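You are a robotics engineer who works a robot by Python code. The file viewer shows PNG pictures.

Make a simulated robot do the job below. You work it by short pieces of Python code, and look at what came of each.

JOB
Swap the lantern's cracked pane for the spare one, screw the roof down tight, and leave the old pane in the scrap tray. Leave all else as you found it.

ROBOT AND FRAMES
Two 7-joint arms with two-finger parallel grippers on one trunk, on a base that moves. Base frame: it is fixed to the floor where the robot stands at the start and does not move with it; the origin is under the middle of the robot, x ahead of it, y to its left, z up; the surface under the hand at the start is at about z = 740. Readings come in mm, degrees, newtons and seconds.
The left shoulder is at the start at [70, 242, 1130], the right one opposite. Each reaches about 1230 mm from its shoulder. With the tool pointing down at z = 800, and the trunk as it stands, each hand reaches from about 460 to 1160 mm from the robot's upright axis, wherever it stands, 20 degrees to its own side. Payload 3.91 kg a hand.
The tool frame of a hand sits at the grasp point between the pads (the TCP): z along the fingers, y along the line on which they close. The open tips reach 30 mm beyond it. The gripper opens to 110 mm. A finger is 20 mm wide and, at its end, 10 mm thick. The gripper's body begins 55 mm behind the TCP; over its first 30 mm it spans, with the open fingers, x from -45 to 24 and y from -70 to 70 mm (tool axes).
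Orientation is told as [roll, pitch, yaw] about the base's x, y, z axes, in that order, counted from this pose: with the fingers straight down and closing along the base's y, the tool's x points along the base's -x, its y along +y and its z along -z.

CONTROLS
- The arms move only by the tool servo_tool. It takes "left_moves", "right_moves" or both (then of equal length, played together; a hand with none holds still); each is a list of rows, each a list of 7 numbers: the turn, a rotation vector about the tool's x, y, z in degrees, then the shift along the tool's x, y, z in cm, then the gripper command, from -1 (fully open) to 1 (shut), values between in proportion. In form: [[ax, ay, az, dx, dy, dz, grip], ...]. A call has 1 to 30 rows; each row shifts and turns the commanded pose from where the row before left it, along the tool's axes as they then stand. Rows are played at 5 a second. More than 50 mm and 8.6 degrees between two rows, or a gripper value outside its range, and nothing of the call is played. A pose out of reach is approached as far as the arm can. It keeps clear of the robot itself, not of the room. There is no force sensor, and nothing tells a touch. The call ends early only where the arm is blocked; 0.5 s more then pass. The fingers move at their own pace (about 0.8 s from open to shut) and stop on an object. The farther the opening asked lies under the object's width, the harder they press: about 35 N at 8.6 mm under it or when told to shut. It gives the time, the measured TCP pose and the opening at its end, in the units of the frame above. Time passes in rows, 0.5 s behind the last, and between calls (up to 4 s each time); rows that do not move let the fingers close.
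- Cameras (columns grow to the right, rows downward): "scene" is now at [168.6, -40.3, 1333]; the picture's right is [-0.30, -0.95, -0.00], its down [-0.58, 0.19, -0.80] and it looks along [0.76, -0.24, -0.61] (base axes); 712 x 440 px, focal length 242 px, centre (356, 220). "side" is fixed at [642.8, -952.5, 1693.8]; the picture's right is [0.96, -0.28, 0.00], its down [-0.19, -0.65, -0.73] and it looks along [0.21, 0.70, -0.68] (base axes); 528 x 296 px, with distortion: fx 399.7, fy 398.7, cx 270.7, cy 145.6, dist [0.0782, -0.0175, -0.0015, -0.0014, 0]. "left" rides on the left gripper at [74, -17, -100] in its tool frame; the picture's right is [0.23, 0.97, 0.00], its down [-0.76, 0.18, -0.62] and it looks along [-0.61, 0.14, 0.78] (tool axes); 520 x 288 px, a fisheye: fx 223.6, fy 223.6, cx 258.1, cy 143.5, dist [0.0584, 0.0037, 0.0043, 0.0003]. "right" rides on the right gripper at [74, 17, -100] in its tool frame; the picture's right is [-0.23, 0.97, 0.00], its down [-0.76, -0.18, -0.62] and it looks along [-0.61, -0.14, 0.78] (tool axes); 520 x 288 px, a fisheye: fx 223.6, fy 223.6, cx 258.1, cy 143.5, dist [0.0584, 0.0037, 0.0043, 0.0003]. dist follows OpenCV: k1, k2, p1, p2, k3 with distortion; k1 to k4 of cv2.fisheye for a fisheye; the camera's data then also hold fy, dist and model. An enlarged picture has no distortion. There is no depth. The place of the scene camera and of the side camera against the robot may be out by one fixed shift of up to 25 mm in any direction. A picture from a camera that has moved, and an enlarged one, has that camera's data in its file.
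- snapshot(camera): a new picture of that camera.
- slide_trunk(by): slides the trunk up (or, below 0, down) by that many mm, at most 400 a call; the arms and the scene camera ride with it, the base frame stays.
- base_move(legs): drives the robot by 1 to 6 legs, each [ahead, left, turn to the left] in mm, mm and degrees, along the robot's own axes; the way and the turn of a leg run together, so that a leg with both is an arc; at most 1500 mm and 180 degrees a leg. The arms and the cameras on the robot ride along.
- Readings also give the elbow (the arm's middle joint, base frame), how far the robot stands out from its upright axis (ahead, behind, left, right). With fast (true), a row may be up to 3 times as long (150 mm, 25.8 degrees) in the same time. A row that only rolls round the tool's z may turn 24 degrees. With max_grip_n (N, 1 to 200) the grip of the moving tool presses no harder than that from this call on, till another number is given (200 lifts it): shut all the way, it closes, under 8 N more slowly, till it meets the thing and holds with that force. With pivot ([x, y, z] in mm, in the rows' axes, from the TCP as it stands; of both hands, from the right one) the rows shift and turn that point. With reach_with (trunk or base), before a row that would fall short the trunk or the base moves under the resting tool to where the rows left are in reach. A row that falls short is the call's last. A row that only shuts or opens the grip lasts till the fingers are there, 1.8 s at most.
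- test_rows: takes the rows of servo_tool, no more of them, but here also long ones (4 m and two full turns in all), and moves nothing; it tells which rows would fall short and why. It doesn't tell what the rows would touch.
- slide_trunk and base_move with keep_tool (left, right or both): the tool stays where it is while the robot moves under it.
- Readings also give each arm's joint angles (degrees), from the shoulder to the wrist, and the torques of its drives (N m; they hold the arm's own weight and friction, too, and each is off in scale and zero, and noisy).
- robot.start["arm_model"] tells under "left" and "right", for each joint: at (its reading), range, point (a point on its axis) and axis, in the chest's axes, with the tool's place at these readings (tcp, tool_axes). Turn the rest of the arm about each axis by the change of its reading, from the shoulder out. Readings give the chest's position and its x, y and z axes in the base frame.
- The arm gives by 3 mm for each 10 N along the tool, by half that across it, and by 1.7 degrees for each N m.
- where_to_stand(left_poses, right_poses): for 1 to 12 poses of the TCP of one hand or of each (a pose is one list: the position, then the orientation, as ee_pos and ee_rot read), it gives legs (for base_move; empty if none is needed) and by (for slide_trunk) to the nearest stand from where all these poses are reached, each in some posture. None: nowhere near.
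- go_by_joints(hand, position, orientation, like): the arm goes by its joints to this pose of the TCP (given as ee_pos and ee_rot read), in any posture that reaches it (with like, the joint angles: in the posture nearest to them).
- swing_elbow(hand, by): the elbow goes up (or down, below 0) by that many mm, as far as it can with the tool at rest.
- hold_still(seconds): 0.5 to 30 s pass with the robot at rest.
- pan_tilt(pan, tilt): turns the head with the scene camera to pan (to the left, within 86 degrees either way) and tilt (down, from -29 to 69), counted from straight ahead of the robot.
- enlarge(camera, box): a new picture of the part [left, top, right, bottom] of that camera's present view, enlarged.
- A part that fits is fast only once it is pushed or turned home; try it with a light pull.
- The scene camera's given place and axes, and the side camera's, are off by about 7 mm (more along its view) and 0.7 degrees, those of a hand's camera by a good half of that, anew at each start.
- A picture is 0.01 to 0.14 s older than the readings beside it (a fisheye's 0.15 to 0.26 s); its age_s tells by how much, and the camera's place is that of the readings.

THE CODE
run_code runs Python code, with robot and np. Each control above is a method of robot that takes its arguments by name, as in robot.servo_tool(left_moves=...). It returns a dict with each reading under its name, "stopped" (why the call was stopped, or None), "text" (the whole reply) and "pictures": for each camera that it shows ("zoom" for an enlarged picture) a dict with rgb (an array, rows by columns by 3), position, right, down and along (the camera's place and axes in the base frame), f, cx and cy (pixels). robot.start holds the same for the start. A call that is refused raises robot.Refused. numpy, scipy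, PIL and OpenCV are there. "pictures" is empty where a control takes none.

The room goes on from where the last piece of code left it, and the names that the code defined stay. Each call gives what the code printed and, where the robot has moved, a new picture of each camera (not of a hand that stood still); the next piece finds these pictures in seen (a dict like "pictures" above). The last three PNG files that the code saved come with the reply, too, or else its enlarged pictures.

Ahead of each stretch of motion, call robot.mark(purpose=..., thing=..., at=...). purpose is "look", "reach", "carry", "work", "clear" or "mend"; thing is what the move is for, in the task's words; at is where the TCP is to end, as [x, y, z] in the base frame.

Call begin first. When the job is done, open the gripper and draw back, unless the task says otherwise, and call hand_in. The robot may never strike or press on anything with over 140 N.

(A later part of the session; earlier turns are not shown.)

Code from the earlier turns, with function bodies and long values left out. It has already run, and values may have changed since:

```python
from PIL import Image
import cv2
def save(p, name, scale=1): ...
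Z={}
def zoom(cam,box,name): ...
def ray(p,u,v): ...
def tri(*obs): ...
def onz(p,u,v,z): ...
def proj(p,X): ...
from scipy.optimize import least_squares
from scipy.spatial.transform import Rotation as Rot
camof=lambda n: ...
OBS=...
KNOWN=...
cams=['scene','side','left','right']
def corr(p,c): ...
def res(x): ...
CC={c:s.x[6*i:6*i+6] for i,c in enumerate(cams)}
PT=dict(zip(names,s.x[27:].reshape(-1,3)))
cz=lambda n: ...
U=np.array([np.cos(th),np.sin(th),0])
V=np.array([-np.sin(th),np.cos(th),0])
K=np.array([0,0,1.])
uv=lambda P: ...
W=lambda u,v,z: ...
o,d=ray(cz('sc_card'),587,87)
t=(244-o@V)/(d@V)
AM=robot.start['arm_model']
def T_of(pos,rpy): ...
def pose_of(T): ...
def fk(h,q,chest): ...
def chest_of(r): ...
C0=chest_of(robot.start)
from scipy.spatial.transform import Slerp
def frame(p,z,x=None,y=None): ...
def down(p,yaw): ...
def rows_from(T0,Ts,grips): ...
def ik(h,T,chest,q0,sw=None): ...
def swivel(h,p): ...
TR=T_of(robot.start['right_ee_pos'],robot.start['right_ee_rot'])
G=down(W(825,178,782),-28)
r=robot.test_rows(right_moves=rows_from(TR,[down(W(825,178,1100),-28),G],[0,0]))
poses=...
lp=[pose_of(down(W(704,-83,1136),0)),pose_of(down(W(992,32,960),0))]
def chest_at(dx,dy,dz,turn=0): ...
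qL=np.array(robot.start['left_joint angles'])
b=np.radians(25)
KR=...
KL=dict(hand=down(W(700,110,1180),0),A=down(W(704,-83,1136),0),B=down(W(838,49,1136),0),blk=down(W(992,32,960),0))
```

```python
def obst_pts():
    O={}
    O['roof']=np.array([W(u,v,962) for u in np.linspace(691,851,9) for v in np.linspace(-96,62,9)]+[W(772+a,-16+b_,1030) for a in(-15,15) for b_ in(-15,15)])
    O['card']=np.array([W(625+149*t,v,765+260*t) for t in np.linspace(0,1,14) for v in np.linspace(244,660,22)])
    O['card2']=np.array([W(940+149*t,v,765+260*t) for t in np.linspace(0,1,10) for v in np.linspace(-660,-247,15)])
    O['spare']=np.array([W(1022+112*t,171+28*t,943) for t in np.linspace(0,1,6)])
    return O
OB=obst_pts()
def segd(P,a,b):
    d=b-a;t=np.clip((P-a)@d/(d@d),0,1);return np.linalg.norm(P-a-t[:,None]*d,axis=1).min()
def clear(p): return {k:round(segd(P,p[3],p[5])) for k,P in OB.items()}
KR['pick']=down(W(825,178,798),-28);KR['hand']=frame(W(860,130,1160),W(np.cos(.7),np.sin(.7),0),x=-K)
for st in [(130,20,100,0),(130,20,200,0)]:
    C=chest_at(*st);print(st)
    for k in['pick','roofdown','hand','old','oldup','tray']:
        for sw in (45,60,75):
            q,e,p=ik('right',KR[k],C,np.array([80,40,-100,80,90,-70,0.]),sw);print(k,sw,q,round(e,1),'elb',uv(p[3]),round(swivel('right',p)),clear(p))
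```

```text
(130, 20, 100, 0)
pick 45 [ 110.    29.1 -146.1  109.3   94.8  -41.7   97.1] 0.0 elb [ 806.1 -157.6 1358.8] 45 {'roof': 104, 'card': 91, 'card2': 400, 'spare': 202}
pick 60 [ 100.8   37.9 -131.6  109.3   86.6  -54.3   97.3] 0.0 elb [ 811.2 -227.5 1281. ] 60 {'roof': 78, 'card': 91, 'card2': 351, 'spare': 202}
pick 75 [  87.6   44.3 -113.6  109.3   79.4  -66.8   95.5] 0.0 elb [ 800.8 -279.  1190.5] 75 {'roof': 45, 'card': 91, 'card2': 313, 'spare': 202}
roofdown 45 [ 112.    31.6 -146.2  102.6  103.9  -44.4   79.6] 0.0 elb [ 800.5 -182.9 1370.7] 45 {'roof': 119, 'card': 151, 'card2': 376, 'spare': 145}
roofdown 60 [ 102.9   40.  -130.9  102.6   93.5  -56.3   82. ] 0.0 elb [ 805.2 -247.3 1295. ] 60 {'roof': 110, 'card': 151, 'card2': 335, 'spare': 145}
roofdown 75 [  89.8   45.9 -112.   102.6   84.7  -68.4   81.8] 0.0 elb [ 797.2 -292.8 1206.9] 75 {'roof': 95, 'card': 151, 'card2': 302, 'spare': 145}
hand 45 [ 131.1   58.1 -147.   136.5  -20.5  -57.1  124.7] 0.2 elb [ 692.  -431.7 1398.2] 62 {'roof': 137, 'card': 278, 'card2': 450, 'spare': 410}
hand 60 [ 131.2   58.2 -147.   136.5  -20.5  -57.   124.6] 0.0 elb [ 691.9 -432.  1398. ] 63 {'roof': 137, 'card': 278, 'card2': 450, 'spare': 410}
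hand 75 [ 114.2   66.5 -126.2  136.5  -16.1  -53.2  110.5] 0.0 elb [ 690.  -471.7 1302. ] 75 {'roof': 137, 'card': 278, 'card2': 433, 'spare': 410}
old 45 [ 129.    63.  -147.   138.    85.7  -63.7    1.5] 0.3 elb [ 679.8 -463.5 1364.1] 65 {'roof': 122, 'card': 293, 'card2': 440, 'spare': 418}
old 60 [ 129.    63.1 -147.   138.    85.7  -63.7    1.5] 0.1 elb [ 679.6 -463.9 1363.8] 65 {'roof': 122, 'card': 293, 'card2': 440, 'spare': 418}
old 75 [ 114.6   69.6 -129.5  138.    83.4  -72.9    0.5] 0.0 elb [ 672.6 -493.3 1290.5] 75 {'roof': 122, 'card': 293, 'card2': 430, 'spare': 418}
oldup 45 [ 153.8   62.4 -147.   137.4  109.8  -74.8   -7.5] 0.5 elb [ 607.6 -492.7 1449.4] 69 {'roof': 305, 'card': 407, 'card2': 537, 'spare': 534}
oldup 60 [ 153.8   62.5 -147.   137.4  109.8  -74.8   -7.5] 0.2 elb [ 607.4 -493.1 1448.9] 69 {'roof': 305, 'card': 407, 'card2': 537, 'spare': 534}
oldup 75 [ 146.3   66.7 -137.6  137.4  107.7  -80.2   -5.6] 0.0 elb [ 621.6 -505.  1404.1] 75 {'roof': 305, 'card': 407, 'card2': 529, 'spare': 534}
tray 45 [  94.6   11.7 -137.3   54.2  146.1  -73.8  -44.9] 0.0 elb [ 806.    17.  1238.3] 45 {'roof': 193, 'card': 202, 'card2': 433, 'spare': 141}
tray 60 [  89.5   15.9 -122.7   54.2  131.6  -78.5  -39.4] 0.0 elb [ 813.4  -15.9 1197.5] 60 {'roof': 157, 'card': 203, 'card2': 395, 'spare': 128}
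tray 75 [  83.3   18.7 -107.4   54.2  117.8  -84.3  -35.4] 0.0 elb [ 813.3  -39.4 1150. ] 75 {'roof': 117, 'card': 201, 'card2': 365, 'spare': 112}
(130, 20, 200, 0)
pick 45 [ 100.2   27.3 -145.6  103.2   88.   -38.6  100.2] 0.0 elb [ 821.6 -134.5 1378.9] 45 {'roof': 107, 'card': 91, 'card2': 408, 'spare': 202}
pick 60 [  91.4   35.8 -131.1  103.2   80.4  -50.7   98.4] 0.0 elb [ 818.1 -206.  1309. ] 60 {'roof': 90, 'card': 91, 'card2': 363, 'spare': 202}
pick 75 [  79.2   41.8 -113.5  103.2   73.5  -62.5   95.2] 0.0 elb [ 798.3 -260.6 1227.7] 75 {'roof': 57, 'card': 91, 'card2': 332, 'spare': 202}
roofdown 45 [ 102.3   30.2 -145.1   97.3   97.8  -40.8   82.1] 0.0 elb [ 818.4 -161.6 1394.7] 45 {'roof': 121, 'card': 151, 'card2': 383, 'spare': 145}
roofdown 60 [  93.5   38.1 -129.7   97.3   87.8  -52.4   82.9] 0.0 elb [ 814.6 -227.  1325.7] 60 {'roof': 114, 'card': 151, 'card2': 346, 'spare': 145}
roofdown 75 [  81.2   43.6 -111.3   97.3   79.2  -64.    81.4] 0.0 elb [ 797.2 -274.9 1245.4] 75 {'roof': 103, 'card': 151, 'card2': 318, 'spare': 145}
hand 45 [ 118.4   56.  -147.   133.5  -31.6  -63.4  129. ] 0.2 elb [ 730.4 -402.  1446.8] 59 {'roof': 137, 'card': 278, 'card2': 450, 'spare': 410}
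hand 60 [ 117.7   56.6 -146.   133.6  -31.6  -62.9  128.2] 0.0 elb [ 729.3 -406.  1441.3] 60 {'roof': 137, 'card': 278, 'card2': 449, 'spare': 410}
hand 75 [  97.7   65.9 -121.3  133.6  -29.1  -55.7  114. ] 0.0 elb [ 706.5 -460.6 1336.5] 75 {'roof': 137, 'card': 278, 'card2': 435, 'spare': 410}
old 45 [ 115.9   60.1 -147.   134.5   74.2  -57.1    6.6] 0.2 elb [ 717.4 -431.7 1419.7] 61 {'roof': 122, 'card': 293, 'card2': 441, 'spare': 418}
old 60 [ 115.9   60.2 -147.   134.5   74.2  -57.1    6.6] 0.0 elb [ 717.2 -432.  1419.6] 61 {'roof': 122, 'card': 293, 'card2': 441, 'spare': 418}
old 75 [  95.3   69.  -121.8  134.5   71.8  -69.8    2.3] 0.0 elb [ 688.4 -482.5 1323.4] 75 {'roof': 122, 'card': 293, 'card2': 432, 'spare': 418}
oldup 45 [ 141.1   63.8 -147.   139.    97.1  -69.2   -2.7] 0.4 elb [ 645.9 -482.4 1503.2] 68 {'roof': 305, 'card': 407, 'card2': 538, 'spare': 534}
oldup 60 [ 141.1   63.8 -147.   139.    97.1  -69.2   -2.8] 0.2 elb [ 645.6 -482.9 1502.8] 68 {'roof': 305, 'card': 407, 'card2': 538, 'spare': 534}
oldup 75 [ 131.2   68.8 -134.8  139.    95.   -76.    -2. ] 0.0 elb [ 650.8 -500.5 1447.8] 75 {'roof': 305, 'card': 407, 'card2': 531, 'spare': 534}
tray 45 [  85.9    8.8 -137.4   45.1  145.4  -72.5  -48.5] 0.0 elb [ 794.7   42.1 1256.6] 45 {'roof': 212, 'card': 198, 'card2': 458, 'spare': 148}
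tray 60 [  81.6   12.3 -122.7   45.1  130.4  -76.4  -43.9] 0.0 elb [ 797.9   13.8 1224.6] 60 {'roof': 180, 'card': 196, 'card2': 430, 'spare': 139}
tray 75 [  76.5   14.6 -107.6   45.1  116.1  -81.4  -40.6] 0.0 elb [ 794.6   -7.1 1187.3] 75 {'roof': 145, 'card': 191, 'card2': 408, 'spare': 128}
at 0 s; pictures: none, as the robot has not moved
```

```python
robot.mark(purpose='reach',thing='screwdriver',at=[float(v) for v in W(825,178,798)])
r=robot.base_move(legs=[[135,45,0]]);print(r['text'])
r=robot.slide_trunk(by=180);print(r['text'])
LAST=r
```

```text
time: 2.5
left_ee_pos: [1053.3, -38.8, 1188.9]
left_ee_rot: [0.2, 0.2, -0.2]
left_width: 109.9
left_joint angles: [104.6, 9.3, -85.2, 61.6, -80.7, 102.7, -126.1]
left_joint torques: [55.76, -3.82, 18.07, -8.65, -0.13, 0.59, 0.73]
left_elbow: [729.3, 339.4, 1266.6]
right_ee_pos: [592.8, -537.8, 1137.8]
right_ee_rot: [0.0, 0.1, -0.1]
right_width: 110.0
right_joint angles: [27.6, 123.7, -22.8, 125.4, 119.1, -79.9, 18.3]
right_joint torques: [4.02, 25.59, 14.88, -6.35, 0.4, 0.0, 0.71]
right_elbow: [101.0, -652.8, 1399.7]
trunk travel left (down, up): [-575.0, 365.0]
robot x, y, heading: [137.0, 42.2, -0.2]
stands out: [979.0, 270.0, 375.0, 801.0]
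chest position: [144.5, 40.8, 1129.9]
chest axes: [[1.0, -0.0027, -0.0077], [0.0027, 1.0, 0.0041], [0.0077, -0.0041, 1.0]]
head pan, tilt: [-17.7, 36.8]
time: 5.2
left_ee_pos: [1054.0, -41.0, 1367.4]
left_ee_rot: [0.2, 0.2, -0.2]
left_width: 109.9
left_joint angles: [104.7, 9.4, -85.3, 61.7, -80.6, 102.7, -126.0]
left_joint torques: [55.85, -2.88, 18.48, -8.28, -0.05, 0.71, 0.85]
left_elbow: [724.8, 337.3, 1448.8]
right_ee_pos: [593.4, -537.9, 1316.3]
right_ee_rot: [0.1, 0.2, -0.1]
right_width: 110.0
right_joint angles: [27.7, 123.7, -22.7, 125.5, 119.2, -80.1, 18.3]
right_joint torques: [5.09, 26.89, 14.51, -6.41, 0.57, -0.17, 0.75]
right_elbow: [101.1, -656.0, 1579.1]
trunk travel left (down, up): [-755.0, 185.0]
robot x, y, heading: [136.9, 42.2, -0.2]
stands out: [980.0, 270.0, 375.0, 802.0]
chest position: [147.4, 39.4, 1308.9]
chest axes: [[1.0, -0.0028, -0.008], [0.0028, 1.0, 0.0044], [0.008, -0.0044, 1.0]]
head pan, tilt: [-17.7, 36.8]
at 5 s; pictures: scene, right, left, side
```

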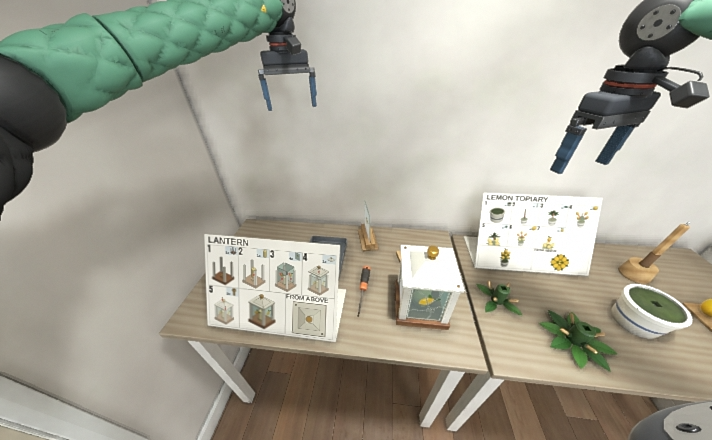

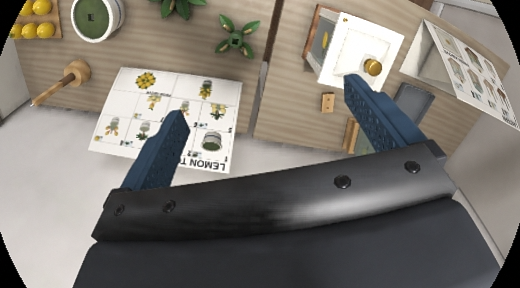

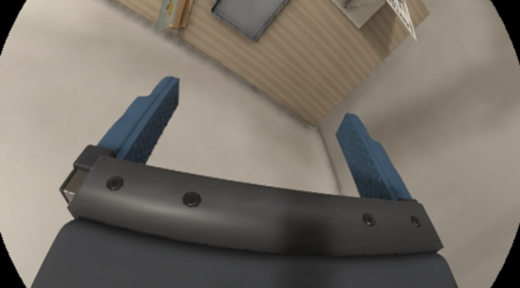

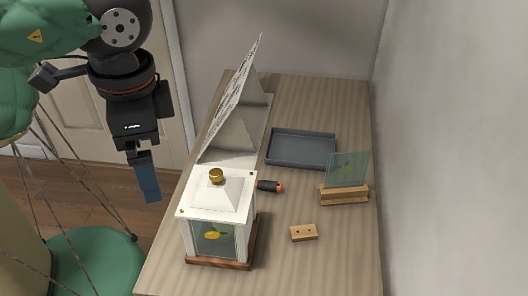

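```python
zoom('scene',[392,238,468,332],'sc_lan2');zoom('right',[295,0,415,120],'R_lan2');zoom('scene',[335,258,395,322],'sc_drv2');zoom('scene',[345,195,395,255],'sc_pane2')
for n in ['sc_lan2','R_lan2','sc_drv2']: save(Z[n],n+'.png')
from scipy.interpolate import CubicSpline, PchipInterpolator
from scipy.spatial.transform import RotationSpline
CMD={h:T_of(LAST[h+'_ee_pos'],LAST[h+'_ee_rot']) for h in('left','right')}
GR={'left':-1.,'right':-1.}
gw=lambda w: float(np.clip(1-2*w/110.,-1,1))
def curve(Ts,step=40.,ang=7.5):
    P=np.array([T[:3,3] for T in Ts]);Rs=Rot.from_matrix([T[:3,:3] for T in Ts])
    d=[max(np.linalg.norm(P[i+1]-P[i])/step,np.degrees((Rs[i].inv()*Rs[i+1]).magnitude())/ang,1e-3) for i in range(len(Ts)-1)]
    s=np.r_[0,np.cumsum(d)];fp=PchipInterpolator(s,P);sl=Slerp(s,Rs)
    def f(t):
        T=np.eye(4);t=min(max(t*s[-1],0),s[-1]);T[:3,3]=fp(t);T[:3,:3]=sl(t).as_matrix();return T
    return f,s[-1]
def ease(n):
    w=np.array([min(1,(i+.8)/2.5,(n-i-.3)/2.5) for i in range(n)]);return np.cumsum(w)/w.sum()
def plan(left=None,right=None,gl=None,gr=None,step=40.,ang=7.5,n=None):
    F={h:curve([CMD[h]]+list(w),step,ang) for h,w in(('left',left),('right',right)) if w is not None}
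    n=n or max(1,int(np.ceil(max(L for f,L in F.values())+(2 if max(L for f,L in F.values())>1 else 0))))
    while True:
        out={};ok=True
        for h,(f,L) in F.items():
            Ts=[f(t) for t in ease(n)];g={'left':gl,'right':gr}[h];g=GR[h] if g is None else g
            rows=rows_from(CMD[h],Ts,[g]*n);out[h]=(rows,Ts,g)
            a=np.array(rows)
            if np.linalg.norm(a[:,:3],axis=1).max()>8.5 or np.linalg.norm(a[:,3:6],axis=1).max()>4.95: ok=False
        if ok: return out
        n+=1
def meas(r,h): return T_of(r[h+'_ee_pos'],r[h+'_ee_rot'])
def report(r,hs=('left','right')):
    print('t',r['time'],'stopped',r['stopped'])
    for h in hs:
        M=meas(r,h);D=np.linalg.inv(CMD[h])@M
        print(h,'uv',uv(M[:3,3]),'rot',r[h+'_ee_rot'],'w',r[h+'_width'],'err',uv(M[:3,3]-CMD[h][:3,3]),Rot.from_matrix(D[:3,:3]).as_rotvec(degrees=True),'\n   q',r[h+'_joint angles'],'elb',uv(np.array(r[h+'_elbow'])),'\n   tq',r[h+'_joint torques'])
def play(pl,**kw):
    global LAST
    n=len(next(iter(pl.values()))[0])
    for i in range(0,n,30):
        r=robot.servo_tool(**{h+'_moves':v[0][i:i+30] for h,v in pl.items()},**kw);LAST=r
        for h,v in pl.items(): CMD[h]=v[1][min(i+30,n)-1];GR[h]=v[0][min(i+30,n)-1][6]
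        if r['stopped']: print(r['text']);break
    report(r,list(pl));return r
def test(pl): return robot.test_rows(**{h+'_moves':v[0][:30] for h,v in pl.items()})['text']
def mark(p,t,T): robot.mark(purpose=p,thing=t,at=[float(v) for v in (T[:3,3] if np.ndim(T)==2 else T)])
pl=plan(right=[down(W(805,90,1150),-22),down(W(825,172,1010),-28)],gr=gw(60))
print(len(pl['right'][0]),test(pl))
```

```text
16 every row is in reach
at 5 s; pictures: scene, side, sc_lan2.png, R_lan2.png, sc_drv2.png
```

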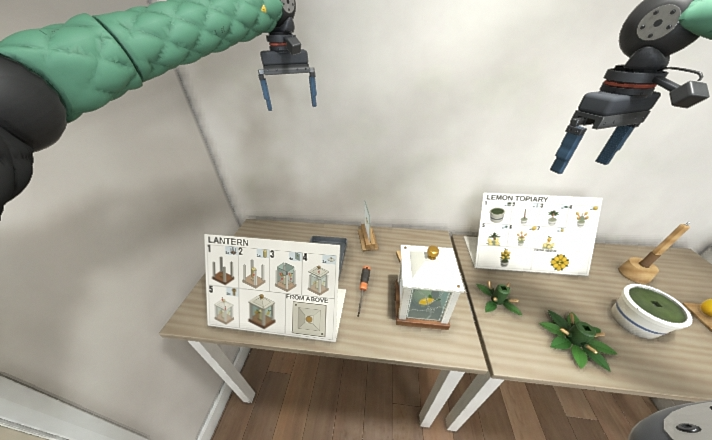

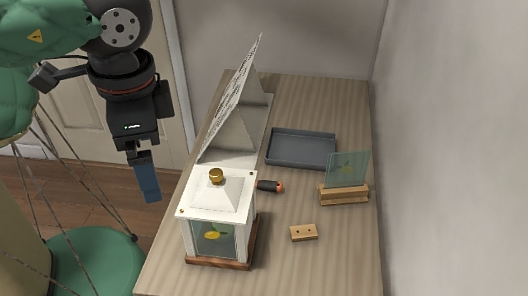

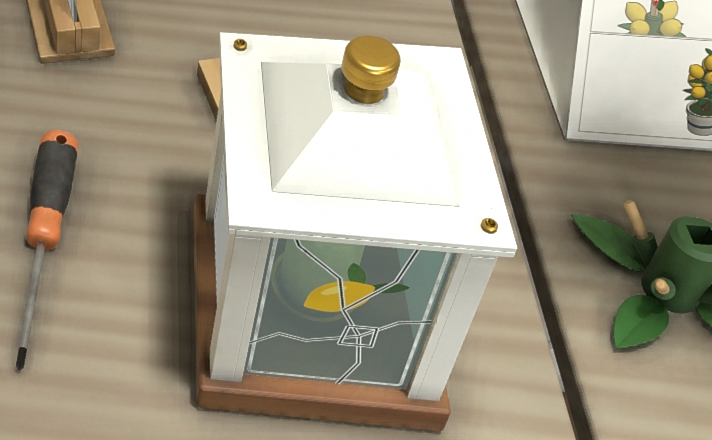

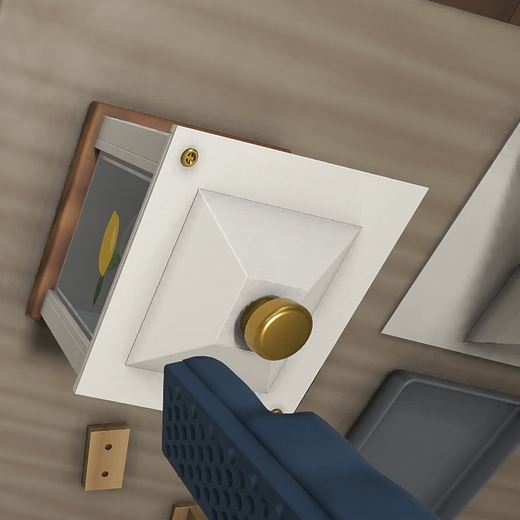

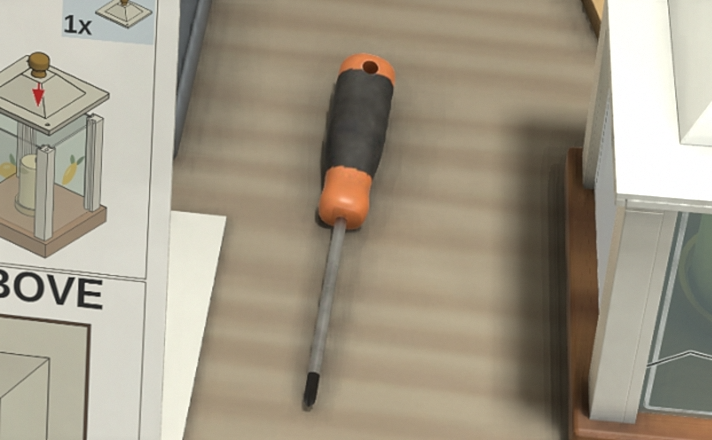

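```python
zoom('right',[325,5,365,45],'R_sA');save(Z['R_sA'],'R_sA.png')
mark('reach','screwdriver',W(825,172,1010))
r=play(pl)
zoom('right',[170,0,370,130],'R_drv');save(Z['R_drv'],'R_drv.png')
```

```text
t 9.6 stopped None
right uv [ 824.   170.2 1013.3] rot [0.3, 0.0, -28.0] w 59.4 err [-1.  -1.8  3.3] [-0.3  0.   0. ] 
   q [-58.7, 141.8, 37.5, 116.6, 100.1, -51.6, 91.4] elb [ 752.1 -226.1 1512.4] 
   tq [41.1, 5.02, 15.03, -1.63, 0.54, -0.35, 0.58]
at 10 s; pictures: scene, right, side, R_sA.png, R_drv.png
```

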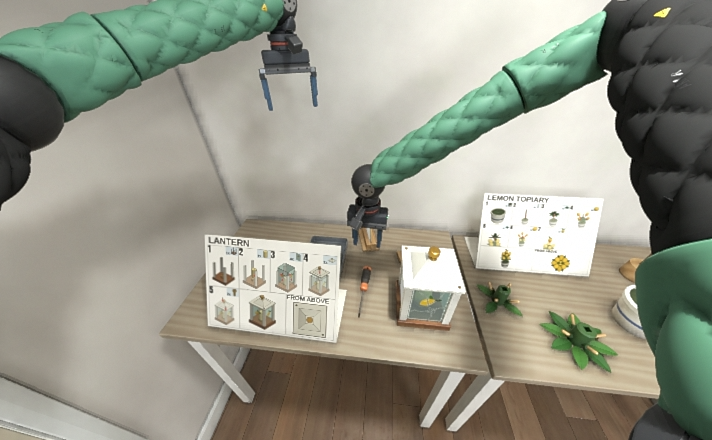

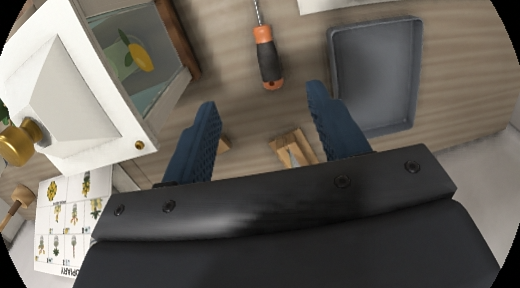

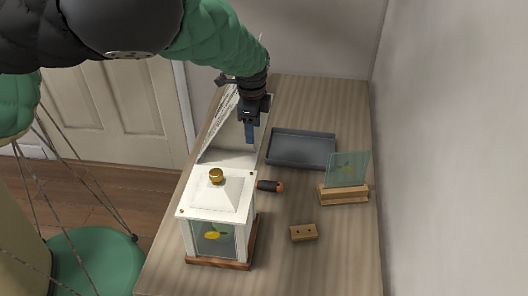

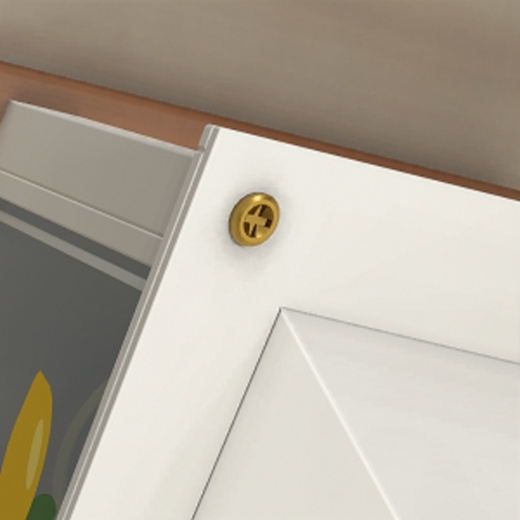

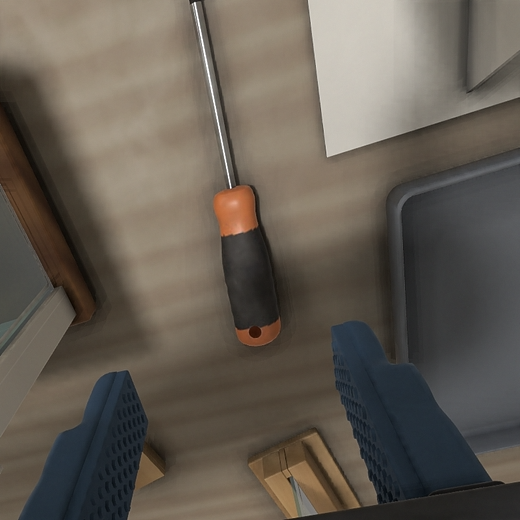

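```python
zoom('right',[225,0,315,100],'R_drvb');zoom('right',[115,115,175,175],'R_sB');zoom('right',[315,5,435,145],'R_tray')
for n in ['R_drvb','R_sB','R_tray']: save(Z[n],n+'.png')
print(test(plan(right=[down(W(825,176,798),-28)])))
```

```text
right hand would fall short: row 4, 5, 6, 7, 8 (row 4: joint 1, 2 at its end (1 is at the shoulder); short by 13.0 mm and 0.0 degrees; another posture of the arm reaches the last pose; with reach_with the robot looks for a place from which the rows are in reach)
at 10 s; pictures: scene, side, R_drvb.png, R_sB.png, R_tray.png
```

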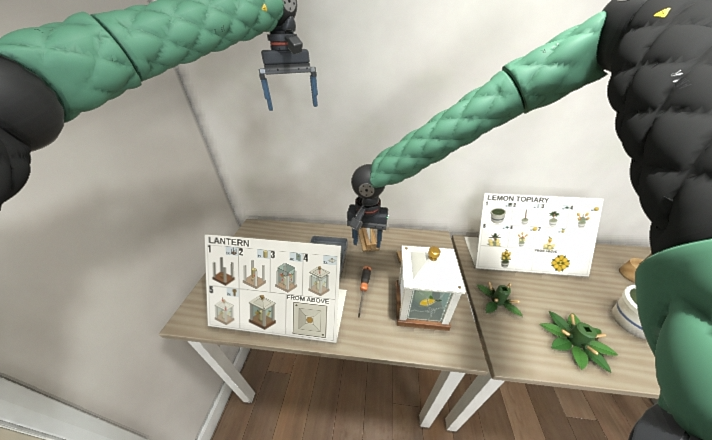

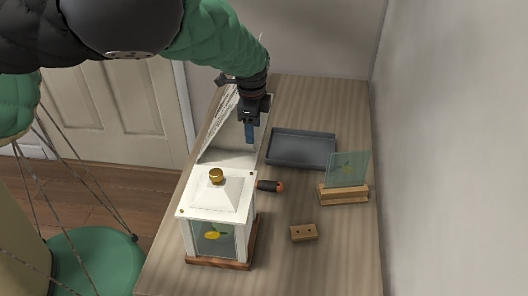

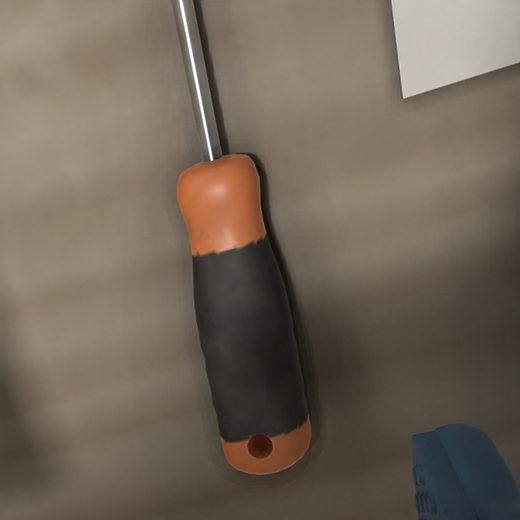

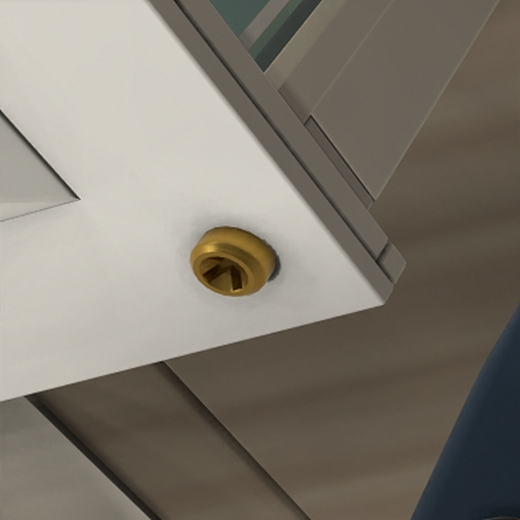

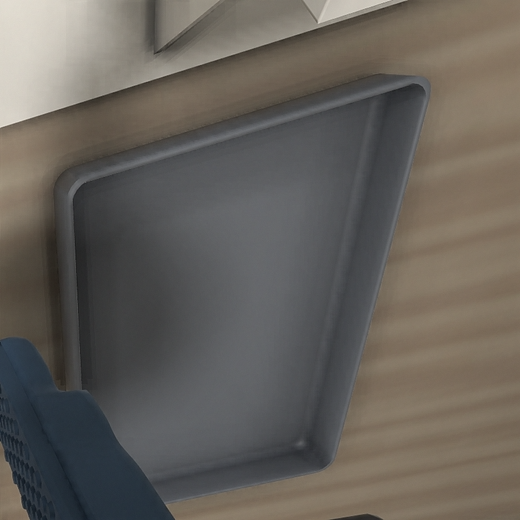

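```python
def corr(p,c):
    q=dict(p);A=np.array([p['right'],p['down'],p['along']]).T
    u_,_,vt=np.linalg.svd(A);A=u_@vt
    q['position']=np.array(p['position'])+A@c[:3];B=A@Rot.from_rotvec(np.radians(c[3:6])).as_matrix()
    q['right'],q['down'],q['along']=B.T;return q
def add(n,**kw):
    for k,(u,v) in kw.items(): OBS.setdefault(k,[]).append((n,u,v))
add('sc_lan2',cFL=(228,227),cFR=(515,248),cBL=(220,33),cBR=(461,48),sA=(489,223),sB=(240,43),knob=(372,53),drvhole=(62,139),tip=(20,370))
add('R_lan2',cFR=(175,124),cFL=(429,187),cBR=(76,393),sA=(190,157),knob=(284,331),h1=(108,447),h2=(105,474),flap=(381,333))
add('sc_drv2',drvhole=(371,67),tip=(309,406),flap=(226,215));add('sc_driver',flap=(213,212))
add('R_drv',stNL=(315,430),stNR=(249,461));add('R_drvb',drvhole=(260,446),flap=(404,98))
add('R_sB',cBL=(383,304),sB=(224,274));add('R_sA',cFR=(218,126),sA=(257,219))
def BA(extra=lambda P:[],verbose=True):
    global CC,PT
    names=list(OBS);X0=np.array([tri(*[(Z[n],u,v) for n,u,v in OBS[k]])[0] for k in names])
    def sig(n,P):
        p=Z[n];return np.hypot(1.2,0.5*p['f']/np.linalg.norm(P-p['position']))
    def res(x):
        C={c:x[6*i:6*i+6] for i,c in enumerate(cams)};X=x[24:].reshape(-1,3);r=[];Q={}
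        def g(n):
            if n not in Q: Q[n]=corr(Z[n],C[camof(n)])
            return Q[n]
        for k,P in zip(names,X):
            for n,u,v in OBS[k]: r+=list((proj(g(n),P)-[u,v])/sig(n,P))
        for P,n,u,v in KNOWN: r+=list((proj(g(n),P)-[u,v])/4.0)
        for c in cams:
            f=c in('scene','side');r+=list(C[c][:3]/(15 if f else 3))+list(C[c][3:]/(0.6 if f else 0.35))
        r+=list(extra(dict(zip(names,X))))
        return np.array(r)
    s=least_squares(res,np.r_[np.zeros(24),X0.ravel()],loss='soft_l1')
    CC={c:s.x[6*i:6*i+6] for i,c in enumerate(cams)};PT=dict(zip(names,s.x[24:].reshape(-1,3)))
    if verbose:
        print({k:np.round(v,2).tolist() for k,v in CC.items()},s.cost)
        for k in names: print(k,uv(PT[k]),[(n,np.round(proj(cz(n),PT[k])-[u,v],0).tolist()) for n,u,v in OBS[k] if np.linalg.norm(proj(cz(n),PT[k])-[u,v])>2.5])
lev=lambda P:[(P[k][2]-P['cFR'][2])/0.3 for k in('cFL','cBL','cBR')]+[(P['sA'][2]-P['sB'][2])/.3,(P['h1'][2]-P['h2'][2])/.3]
BA(lev)
p=cz('R_drvb')
for z_,a,b_ in [(777,(177,192),(260,183)),(778,(192,255),(265,238)),(780,(200,345),(294,325)),(781,(220,440),(310,418)),(773,(172,2),(193,0))]:
    A=uv(onz(p,*a,z_));B=uv(onz(p,*b_,z_));print((A+B)/2,np.linalg.norm(A-B))
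print(uv(onz(p,265,474,782)),uv(onz(p,215,158,776)))
```

```text
{'scene': [-4.8, 4.69, 4.71, -0.82, -0.84, 0.52], 'side': [-0.2, 4.92, 10.63, -0.29, -0.07, -0.39], 'left': [-1.46, 0.16, 5.58, -0.38, -0.32, 0.25], 'right': [-1.56, 4.22, 3.63, -0.01, 0.19, -0.03]} 25.562229904389064
drvhole [893.3 173.1 790.2] []
h1 [964.8  25.9 777.2] []
h2 [995.3  34.5 777.2] []
pTN [1025.   174.7  938.6] []
pTF [1138.2  204.2  934. ] []
stNR [1024.1  134.5  766.9] []
stNL [1005.1  201.2  769.3] []
cFR [692.7 -96.1 959.9] [('R_lan', [3.0, -0.0])]
cFL [692.1  63.3 960. ] [('sc_roof', [-3.0, 1.0])]
cBL [852.   62.9 960. ] []
cBR [852.2 -96.4 959.9] []
sA [705.3 -83.1 964.3] []
sB [839.2  50.4 964.3] []
knob [ 772.   -16.  1028.1] [('R_lan2', [2.0, 2.0])]
tip [704.7 187.9 762.9] []
tray1 [838.4 278.9 785. ] []
tray2 [841.4 432.2 785.7] []
tray3 [1054.7  428.3  787.5] []
tray4 [1051.6  275.   787.7] []
flap [809.5 243.5 760.6] []
[813.4 181.6 777. ] 26.046912500245476
[830.5 180.  778. ] 24.01049100055713
[858.6 178.5 780. ] 32.336291383310275
[891.9 176.1 781. ] 33.01926552339589
[765.5 185.  773. ] 6.018729632282321
[908.2 171.9 782. ] [805.5 182.9 776. ]
at 10 s; pictures: none, as the robot has not moved
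```

```python
mark('reach','screwdriver',W(824,170,838))
r=robot.slide_trunk(by=-175);LAST=r
for h in CMD: CMD[h]=meas(r,h)
report(r)
zoom('right',[200,0,340,140],'R_drvc');save(Z['R_drvc'],'a.png')
zoom('scene',[330,225,410,325],'sc_g1');save(Z['sc_g1'],'b.png')
print(proj(cz('R_drvc'),PT['drvhole']))
```

```text
t 12.4 stopped None
left uv [ 977.   392.4 1195.7] rot [0.2, 0.1, -0.2] w 109.9 err [0. 0. 0.] [0. 0. 0.] 
   q [104.9, 9.4, -85.2, 62.2, -80.6, 102.8, -125.5] elb [ 525.2  605.6 1277.6] 
   tq [55.22, -4.49, 17.52, -9.11, -0.24, 0.55, 0.84]
right uv [822.1 172.  837.9] rot [0.3, -0.1, -27.9] w 59.4 err [0. 0. 0.] [ 0. -0. -0.] 
   q [-58.7, 141.8, 37.6, 116.4, 100.3, -51.8, 91.2] elb [ 753.7 -227.7 1337.6] 
   tq [40.83, 4.63, 14.44, -1.87, 0.37, -0.11, 0.55]
[291.  585.6]
at 12 s; pictures: scene, right, left, side, a.png, b.png
```

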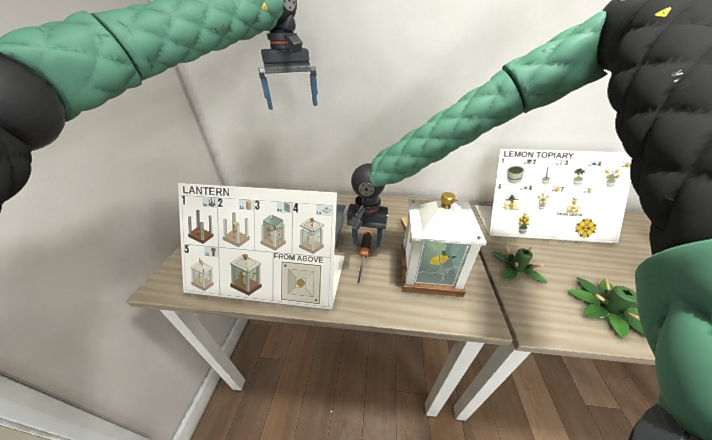

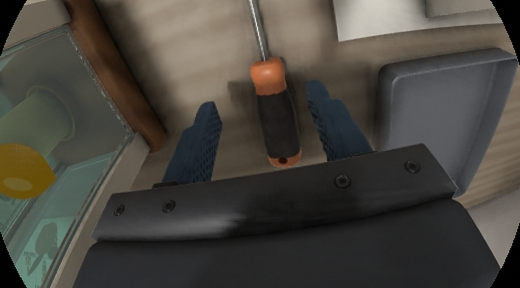

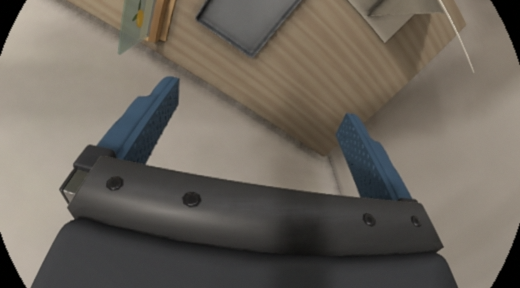

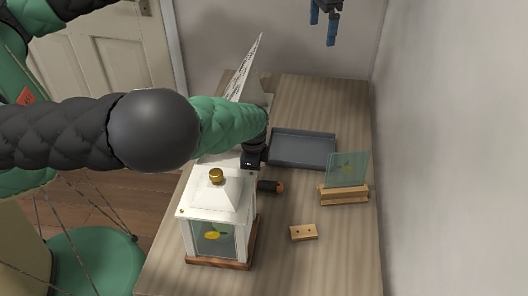

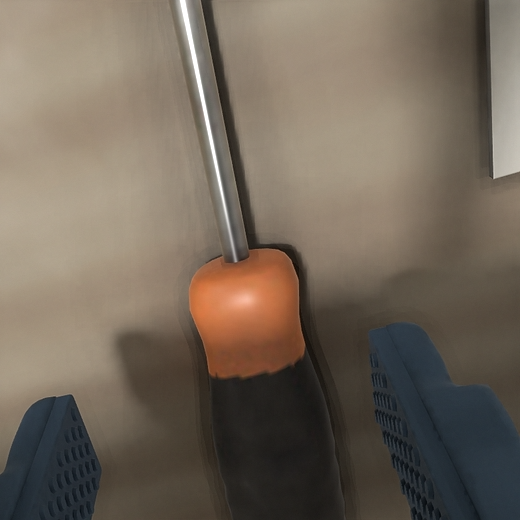

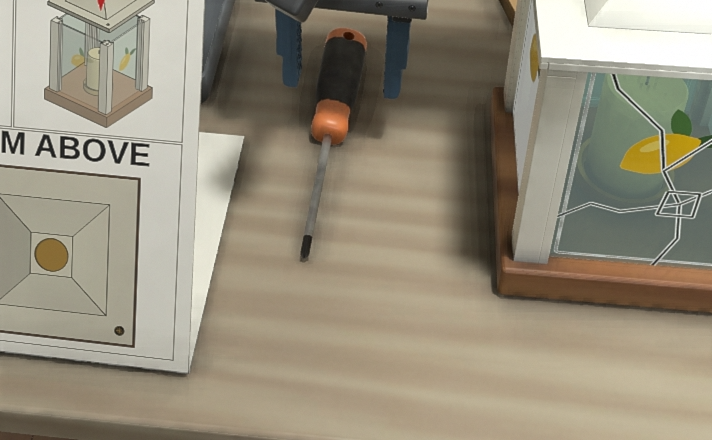

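```python
zoom('right',[235,95,335,185],'R_drvd');save(Z['R_drvd'],'a.png')
M=meas(LAST,'right')
tp=lambda M,p:M[:3,:3]@np.array(p,float)+M[:3,3]
for p in [(10,-29.7,30),(-10,-29.7,30),(10,29.7,30),(-10,29.7,30),(10,39.7,30)]: print(p,proj(cz('R_drvc'),tp(M,p)),proj(cz('sc_g1'),tp(M,p)))
print(proj(cz('R_drvd'),PT['drvhole']),proj(cz('R_drvc'),PT['flap']),proj(cz('sc_g1'),PT['flap']),proj(cz('sc_g1'),PT['tip']),proj(cz('sc_g1'),PT['drvhole']))
```

```text
(10, -29.7, 30) [ 66.8 393.2] [384.   98.4]
(-10, -29.7, 30) [ 98.3 472. ] [387.3  78.6]
(10, 29.7, 30) [355.4 330.6] [299.5  88.2]
(-10, 29.7, 30) [365.1 418.9] [304.4  68.8]
(10, 39.7, 30) [407.5 319.3] [285.5  86.5]
[240.6 366. ] [493.1 180.6] [243.5 136. ] [304.1 258.6] [349.1  35.7]
at 12 s; pictures: a.png
```

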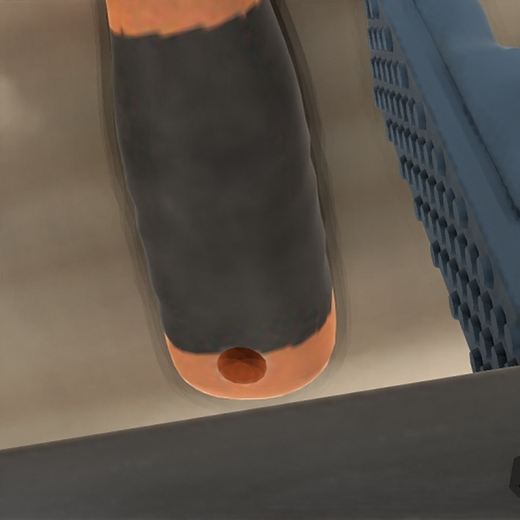

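```python
PICK=down(W(819,181,792),-28)
pl=plan(right=[down(W(820,179.5,815),-28),PICK],step=25)
t=test(pl);print(t)
if 'every row' in t:
    mark('reach','screwdriver',PICK);r=play(pl)
    def grip(h,g,**kw):
        global LAST
        r=robot.servo_tool(**{h+'_moves':[[0,0,0,0,0,0,g]]},**kw);GR[h]=g;LAST=r;report(r,[h]);return r
    r=grip('right',1.)
    zoom('right',[200,40,340,180],'R_drve');save(Z['R_drve'],'a.png')
    zoom('scene',[330,225,410,305],'sc_g2');save(Z['sc_g2'],'b.png')
```

```text
every row is in reach
t 13.6 stopped None
right uv [821.1 179.  793. ] rot [-0.2, -0.1, -28.3] w 59.4 err [ 2.1 -2.   1. ] [ 0.2 -0.1  0.3] 
   q [-62.5, 144.4, 36.4, 114.8, 97.4, -48.7, 94.2] elb [ 765.8 -198.7 1318.5] 
   tq [43.28, 2.29, 13.16, -0.9, 0.47, -0.11, 0.65]
t 14.3 stopped None
right uv [820.5 179.3 792.6] rot [-0.2, 0.2, -28.4] w 26.2 err [ 1.5 -1.7  0.6] [0.2 0.2 0.4] 
   q [-62.6, 144.4, 36.5, 114.8, 97.6, -48.7, 94.1] elb [ 769.1 -199.3 1314.7] 
   tq [43.84, 3.72, 14.95, -1.25, 0.41, -0.21, 0.65]
at 14 s; pictures: scene, right, side, a.png, b.png
```

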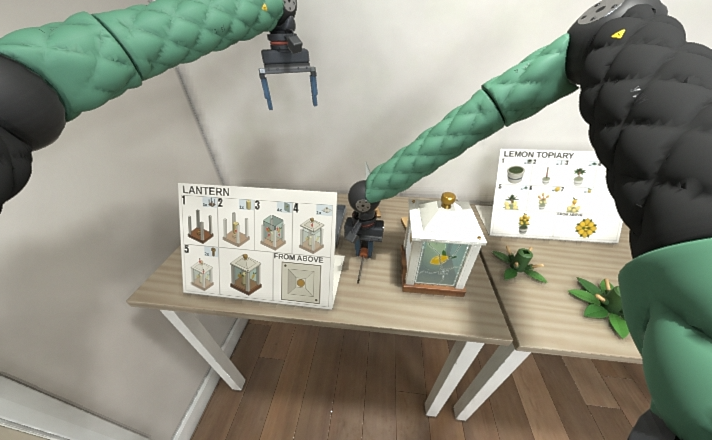

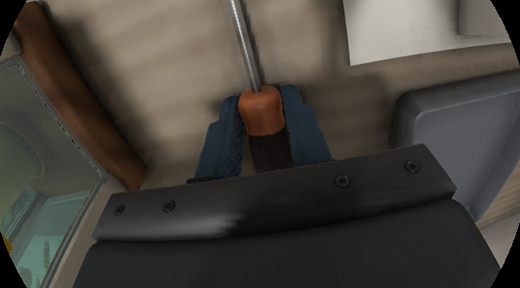

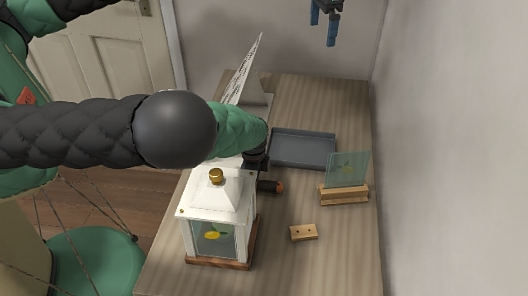

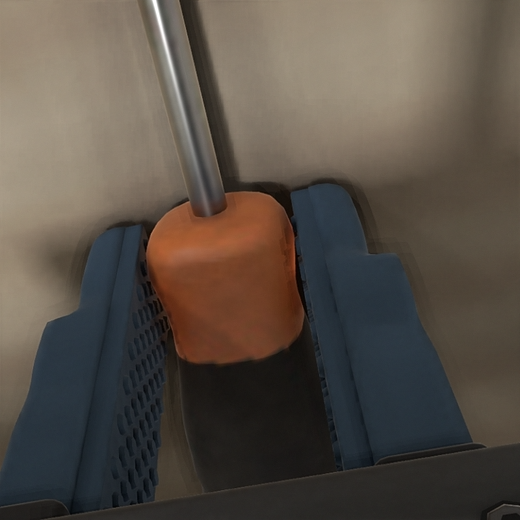

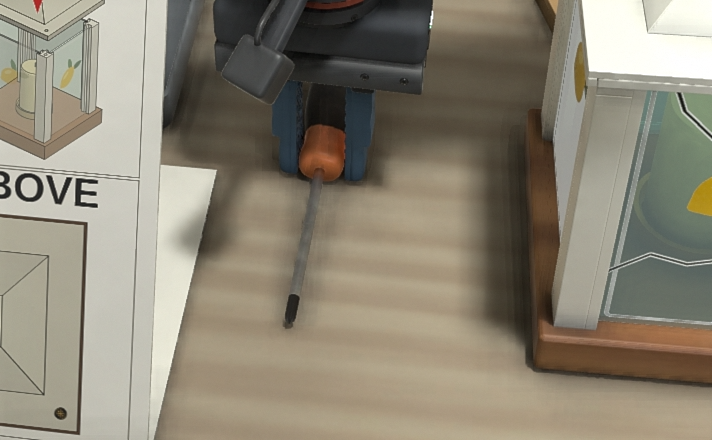

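```python
PICKM=meas(LAST,'right')
hd=np.radians(15);tl=np.radians(4.1);Hd=W(np.cos(hd),np.sin(hd),0)
HR=frame(W(890,140,1110),Hd*np.cos(tl)-K*np.sin(tl),x=-K)
AXP=tp(HR,(0,0,21.5))
HL=down(AXP+K*54,15-24)
def up(T,dz): T=T.copy();T[2,3]+=dz;return T
def mv(T,du=0,dv=0,dz=0): T=T.copy();T[:3,3]+=W(du,dv,dz);return T
def between(A,B,t,p=None):
    T=np.eye(4);T[:3,:3]=Slerp([0,1],Rot.from_matrix([A[:3,:3],B[:3,:3]]))(t).as_matrix();T[:3,3]=A[:3,3]*(1-t)+B[:3,3]*t if p is None else p;return T
def merge(a,b,late=True):
    (ha,va),(hb,vb)=list(a.items())[0],list(b.items())[0];n=max(len(va[0]),len(vb[0]));o={}
    for h,v in((ha,va),(hb,vb)):
        k=n-len(v[0])
        o[h]=([[0,0,0,0,0,0,GR[h]]]*k+v[0],[CMD[h]]*k+v[1],v[2]) if late else (v[0]+[[0,0,0,0,0,0,v[2]]]*k,v[1]+[v[1][-1]]*k,v[2])
    return o
pr=plan(right=[down(W(822,172,900),-28),between(PICK,HR,.25,W(850,160,1020)),HR])
pll=plan(left=[up(HL,85)],gl=gw(62))
pl=merge(pr,pll);t=test(pl);print(len(pl['left'][0]),t)
if 'every row' in t:
    mark('carry','screwdriver',HR);r=play(pl)
```

```text
17 every row is in reach
t 18.9 stopped None
right uv [ 891.   142.3 1108.7] rot [0.0, -85.7, -9.3] w 26.2 err [ 1.   2.3 -1.3] [0.3 0.2 0. ] 
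   q [-43.3, 132.6, 34.3, 134.9, 8.0, -78.3, 122.1] elb [ 684.1 -332.5 1389.8] 
   tq [31.4, 9.71, 13.96, -2.1, -0.47, -0.79, 0.53]
left uv [ 913.5  148.  1247.6] rot [0.0, 0.0, -8.8] w 61.8 err [2.7 2.5 0.1] [-0.  -0.  -0.2] 
   q [110.8, -2.5, -84.1, 68.0, -72.6, 101.6, -115.3] elb [ 556.6  493.7 1331.7] 
   tq [50.25, 0.93, 18.58, -11.33, 0.0, 0.7, 0.71]
at 19 s; pictures: scene, right, left, side
```

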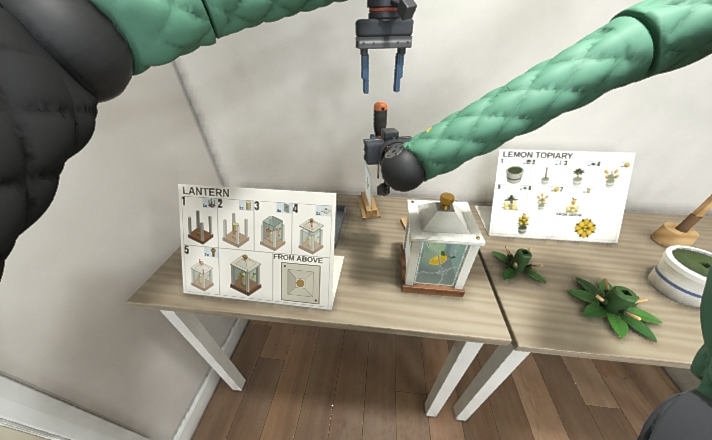

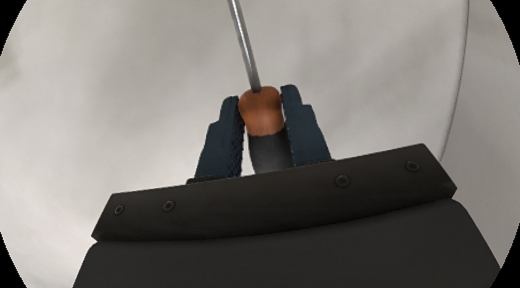

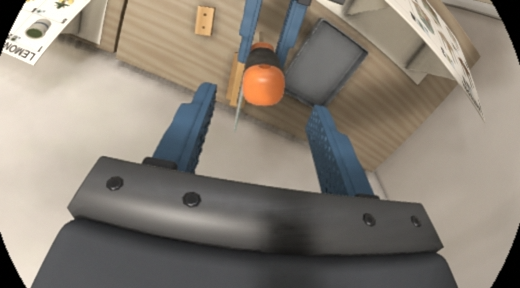

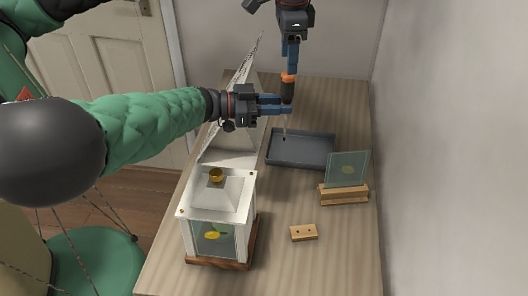

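```python
zoom('side',[245,30,335,150],'sd_h1');zoom('scene',[345,60,425,150],'sc_h1');zoom('left',[205,0,335,125],'L_h1')
ML=meas(LAST,'left');MR=meas(LAST,'right')
def draw(n,lines=(),pts=(),name=None,scale=1):
    p=cz(n);im=cv2.resize(np.ascontiguousarray(p['rgb']),None,fx=scale,fy=scale,interpolation=cv2.INTER_CUBIC)
    f=lambda X:tuple(int(round(v*16)) for v in (proj(p,X)+.5)*scale-.5)
    for a,b,*c in lines: cv2.line(im,f(a),f(b),c[0] if c else (0,255,0),1,cv2.LINE_AA,4)
    for a in pts: cv2.circle(im,f(a),40,(255,0,255),1,cv2.LINE_AA,4)
    Image.fromarray(im).save(name or n+'.png')
tipsL=[tp(ML,(x,y,30)) for x in(-10,10) for y in(-31,31)];tipsR=[tp(MR,(x,y,30)) for x in(-10,10) for y in(-13,13)]
for n in['sd_h1','sc_h1','L_h1']: draw(n,[(tp(ML,(0,0,0)),tp(ML,(0,0,254)))],tipsL+tipsR+[tp(ML,(0,0,53)),tp(ML,(0,0,254))],scale=2 if n=='sd_h1' else 1)
```

```text
at 19 s; pictures: sd_h1.png, sc_h1.png, L_h1.png
```

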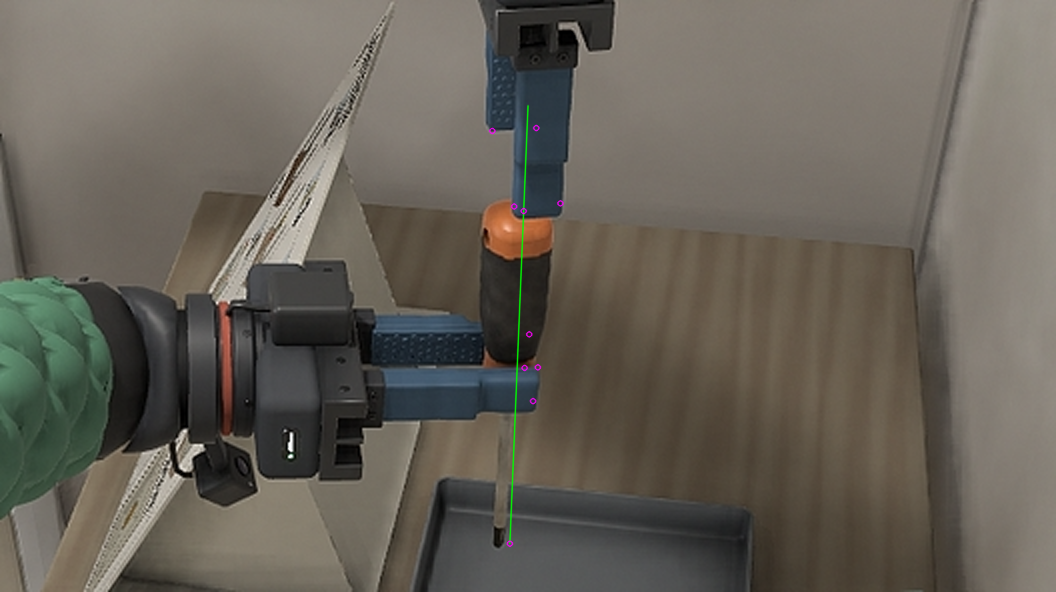

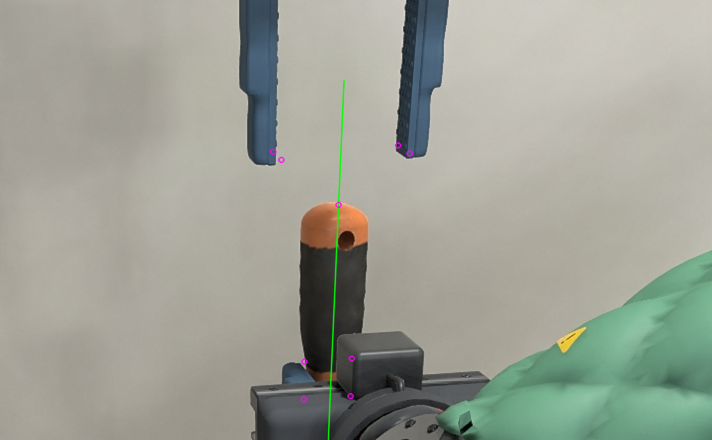

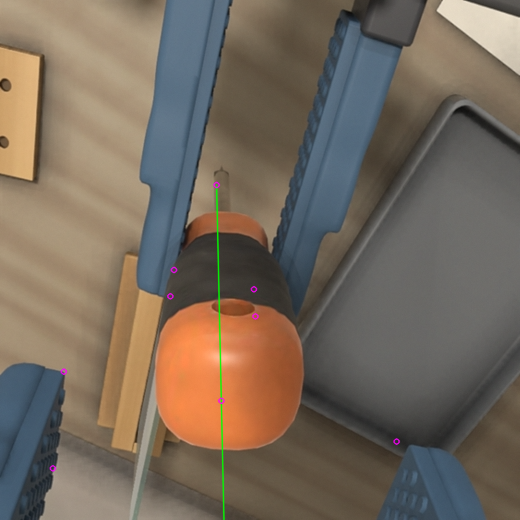

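```python
def sync(*hs):
    for h in hs or ('left','right'): CMD[h]=meas(LAST,h)
sync()
zd=ML[:3,:3]@np.array([0.020,-0.003,1]);HL2=frame(tp(ML,(2.4,0.9,93)),zd,y=ML[:3,1])
mark('reach','screwdriver',HL2)
r=play(plan(left=[HL2],step=25))
zoom('side',[260,55,320,145],'sd_h2')
ML=meas(LAST,'left')
draw('sd_h2',[(tp(ML,(0,0,-40)),tp(ML,(0,0,161)))],[tp(ML,(x,y,30)) for x in(-10,10) for y in(-31,31)],scale=2)
zoom('left',[205,20,335,175],'L_h2');draw('L_h2',[(tp(ML,(0,0,-40)),tp(ML,(0,0,161)))],[tp(ML,(x,y,30)) for x in(-10,10) for y in(-31,31)]+[tp(ML,(0,0,161))])
```

```text
t 20.5 stopped None
left uv [ 907.4  145.8 1152.9] rot [-0.2, 1.1, -9.2] w 61.8 err [-3.5 -2.5 -1.7] [ 0.  -0.   0.4] 
   q [105.4, -0.9, -86.6, 74.0, -75.4, 96.9, -112.8] elb [ 564.3  514.6 1283.1] 
   tq [50.36, -0.09, 18.86, -10.29, -0.01, 0.66, 0.66]
at 21 s; pictures: scene, left, side, sd_h2.png, L_h2.png
```

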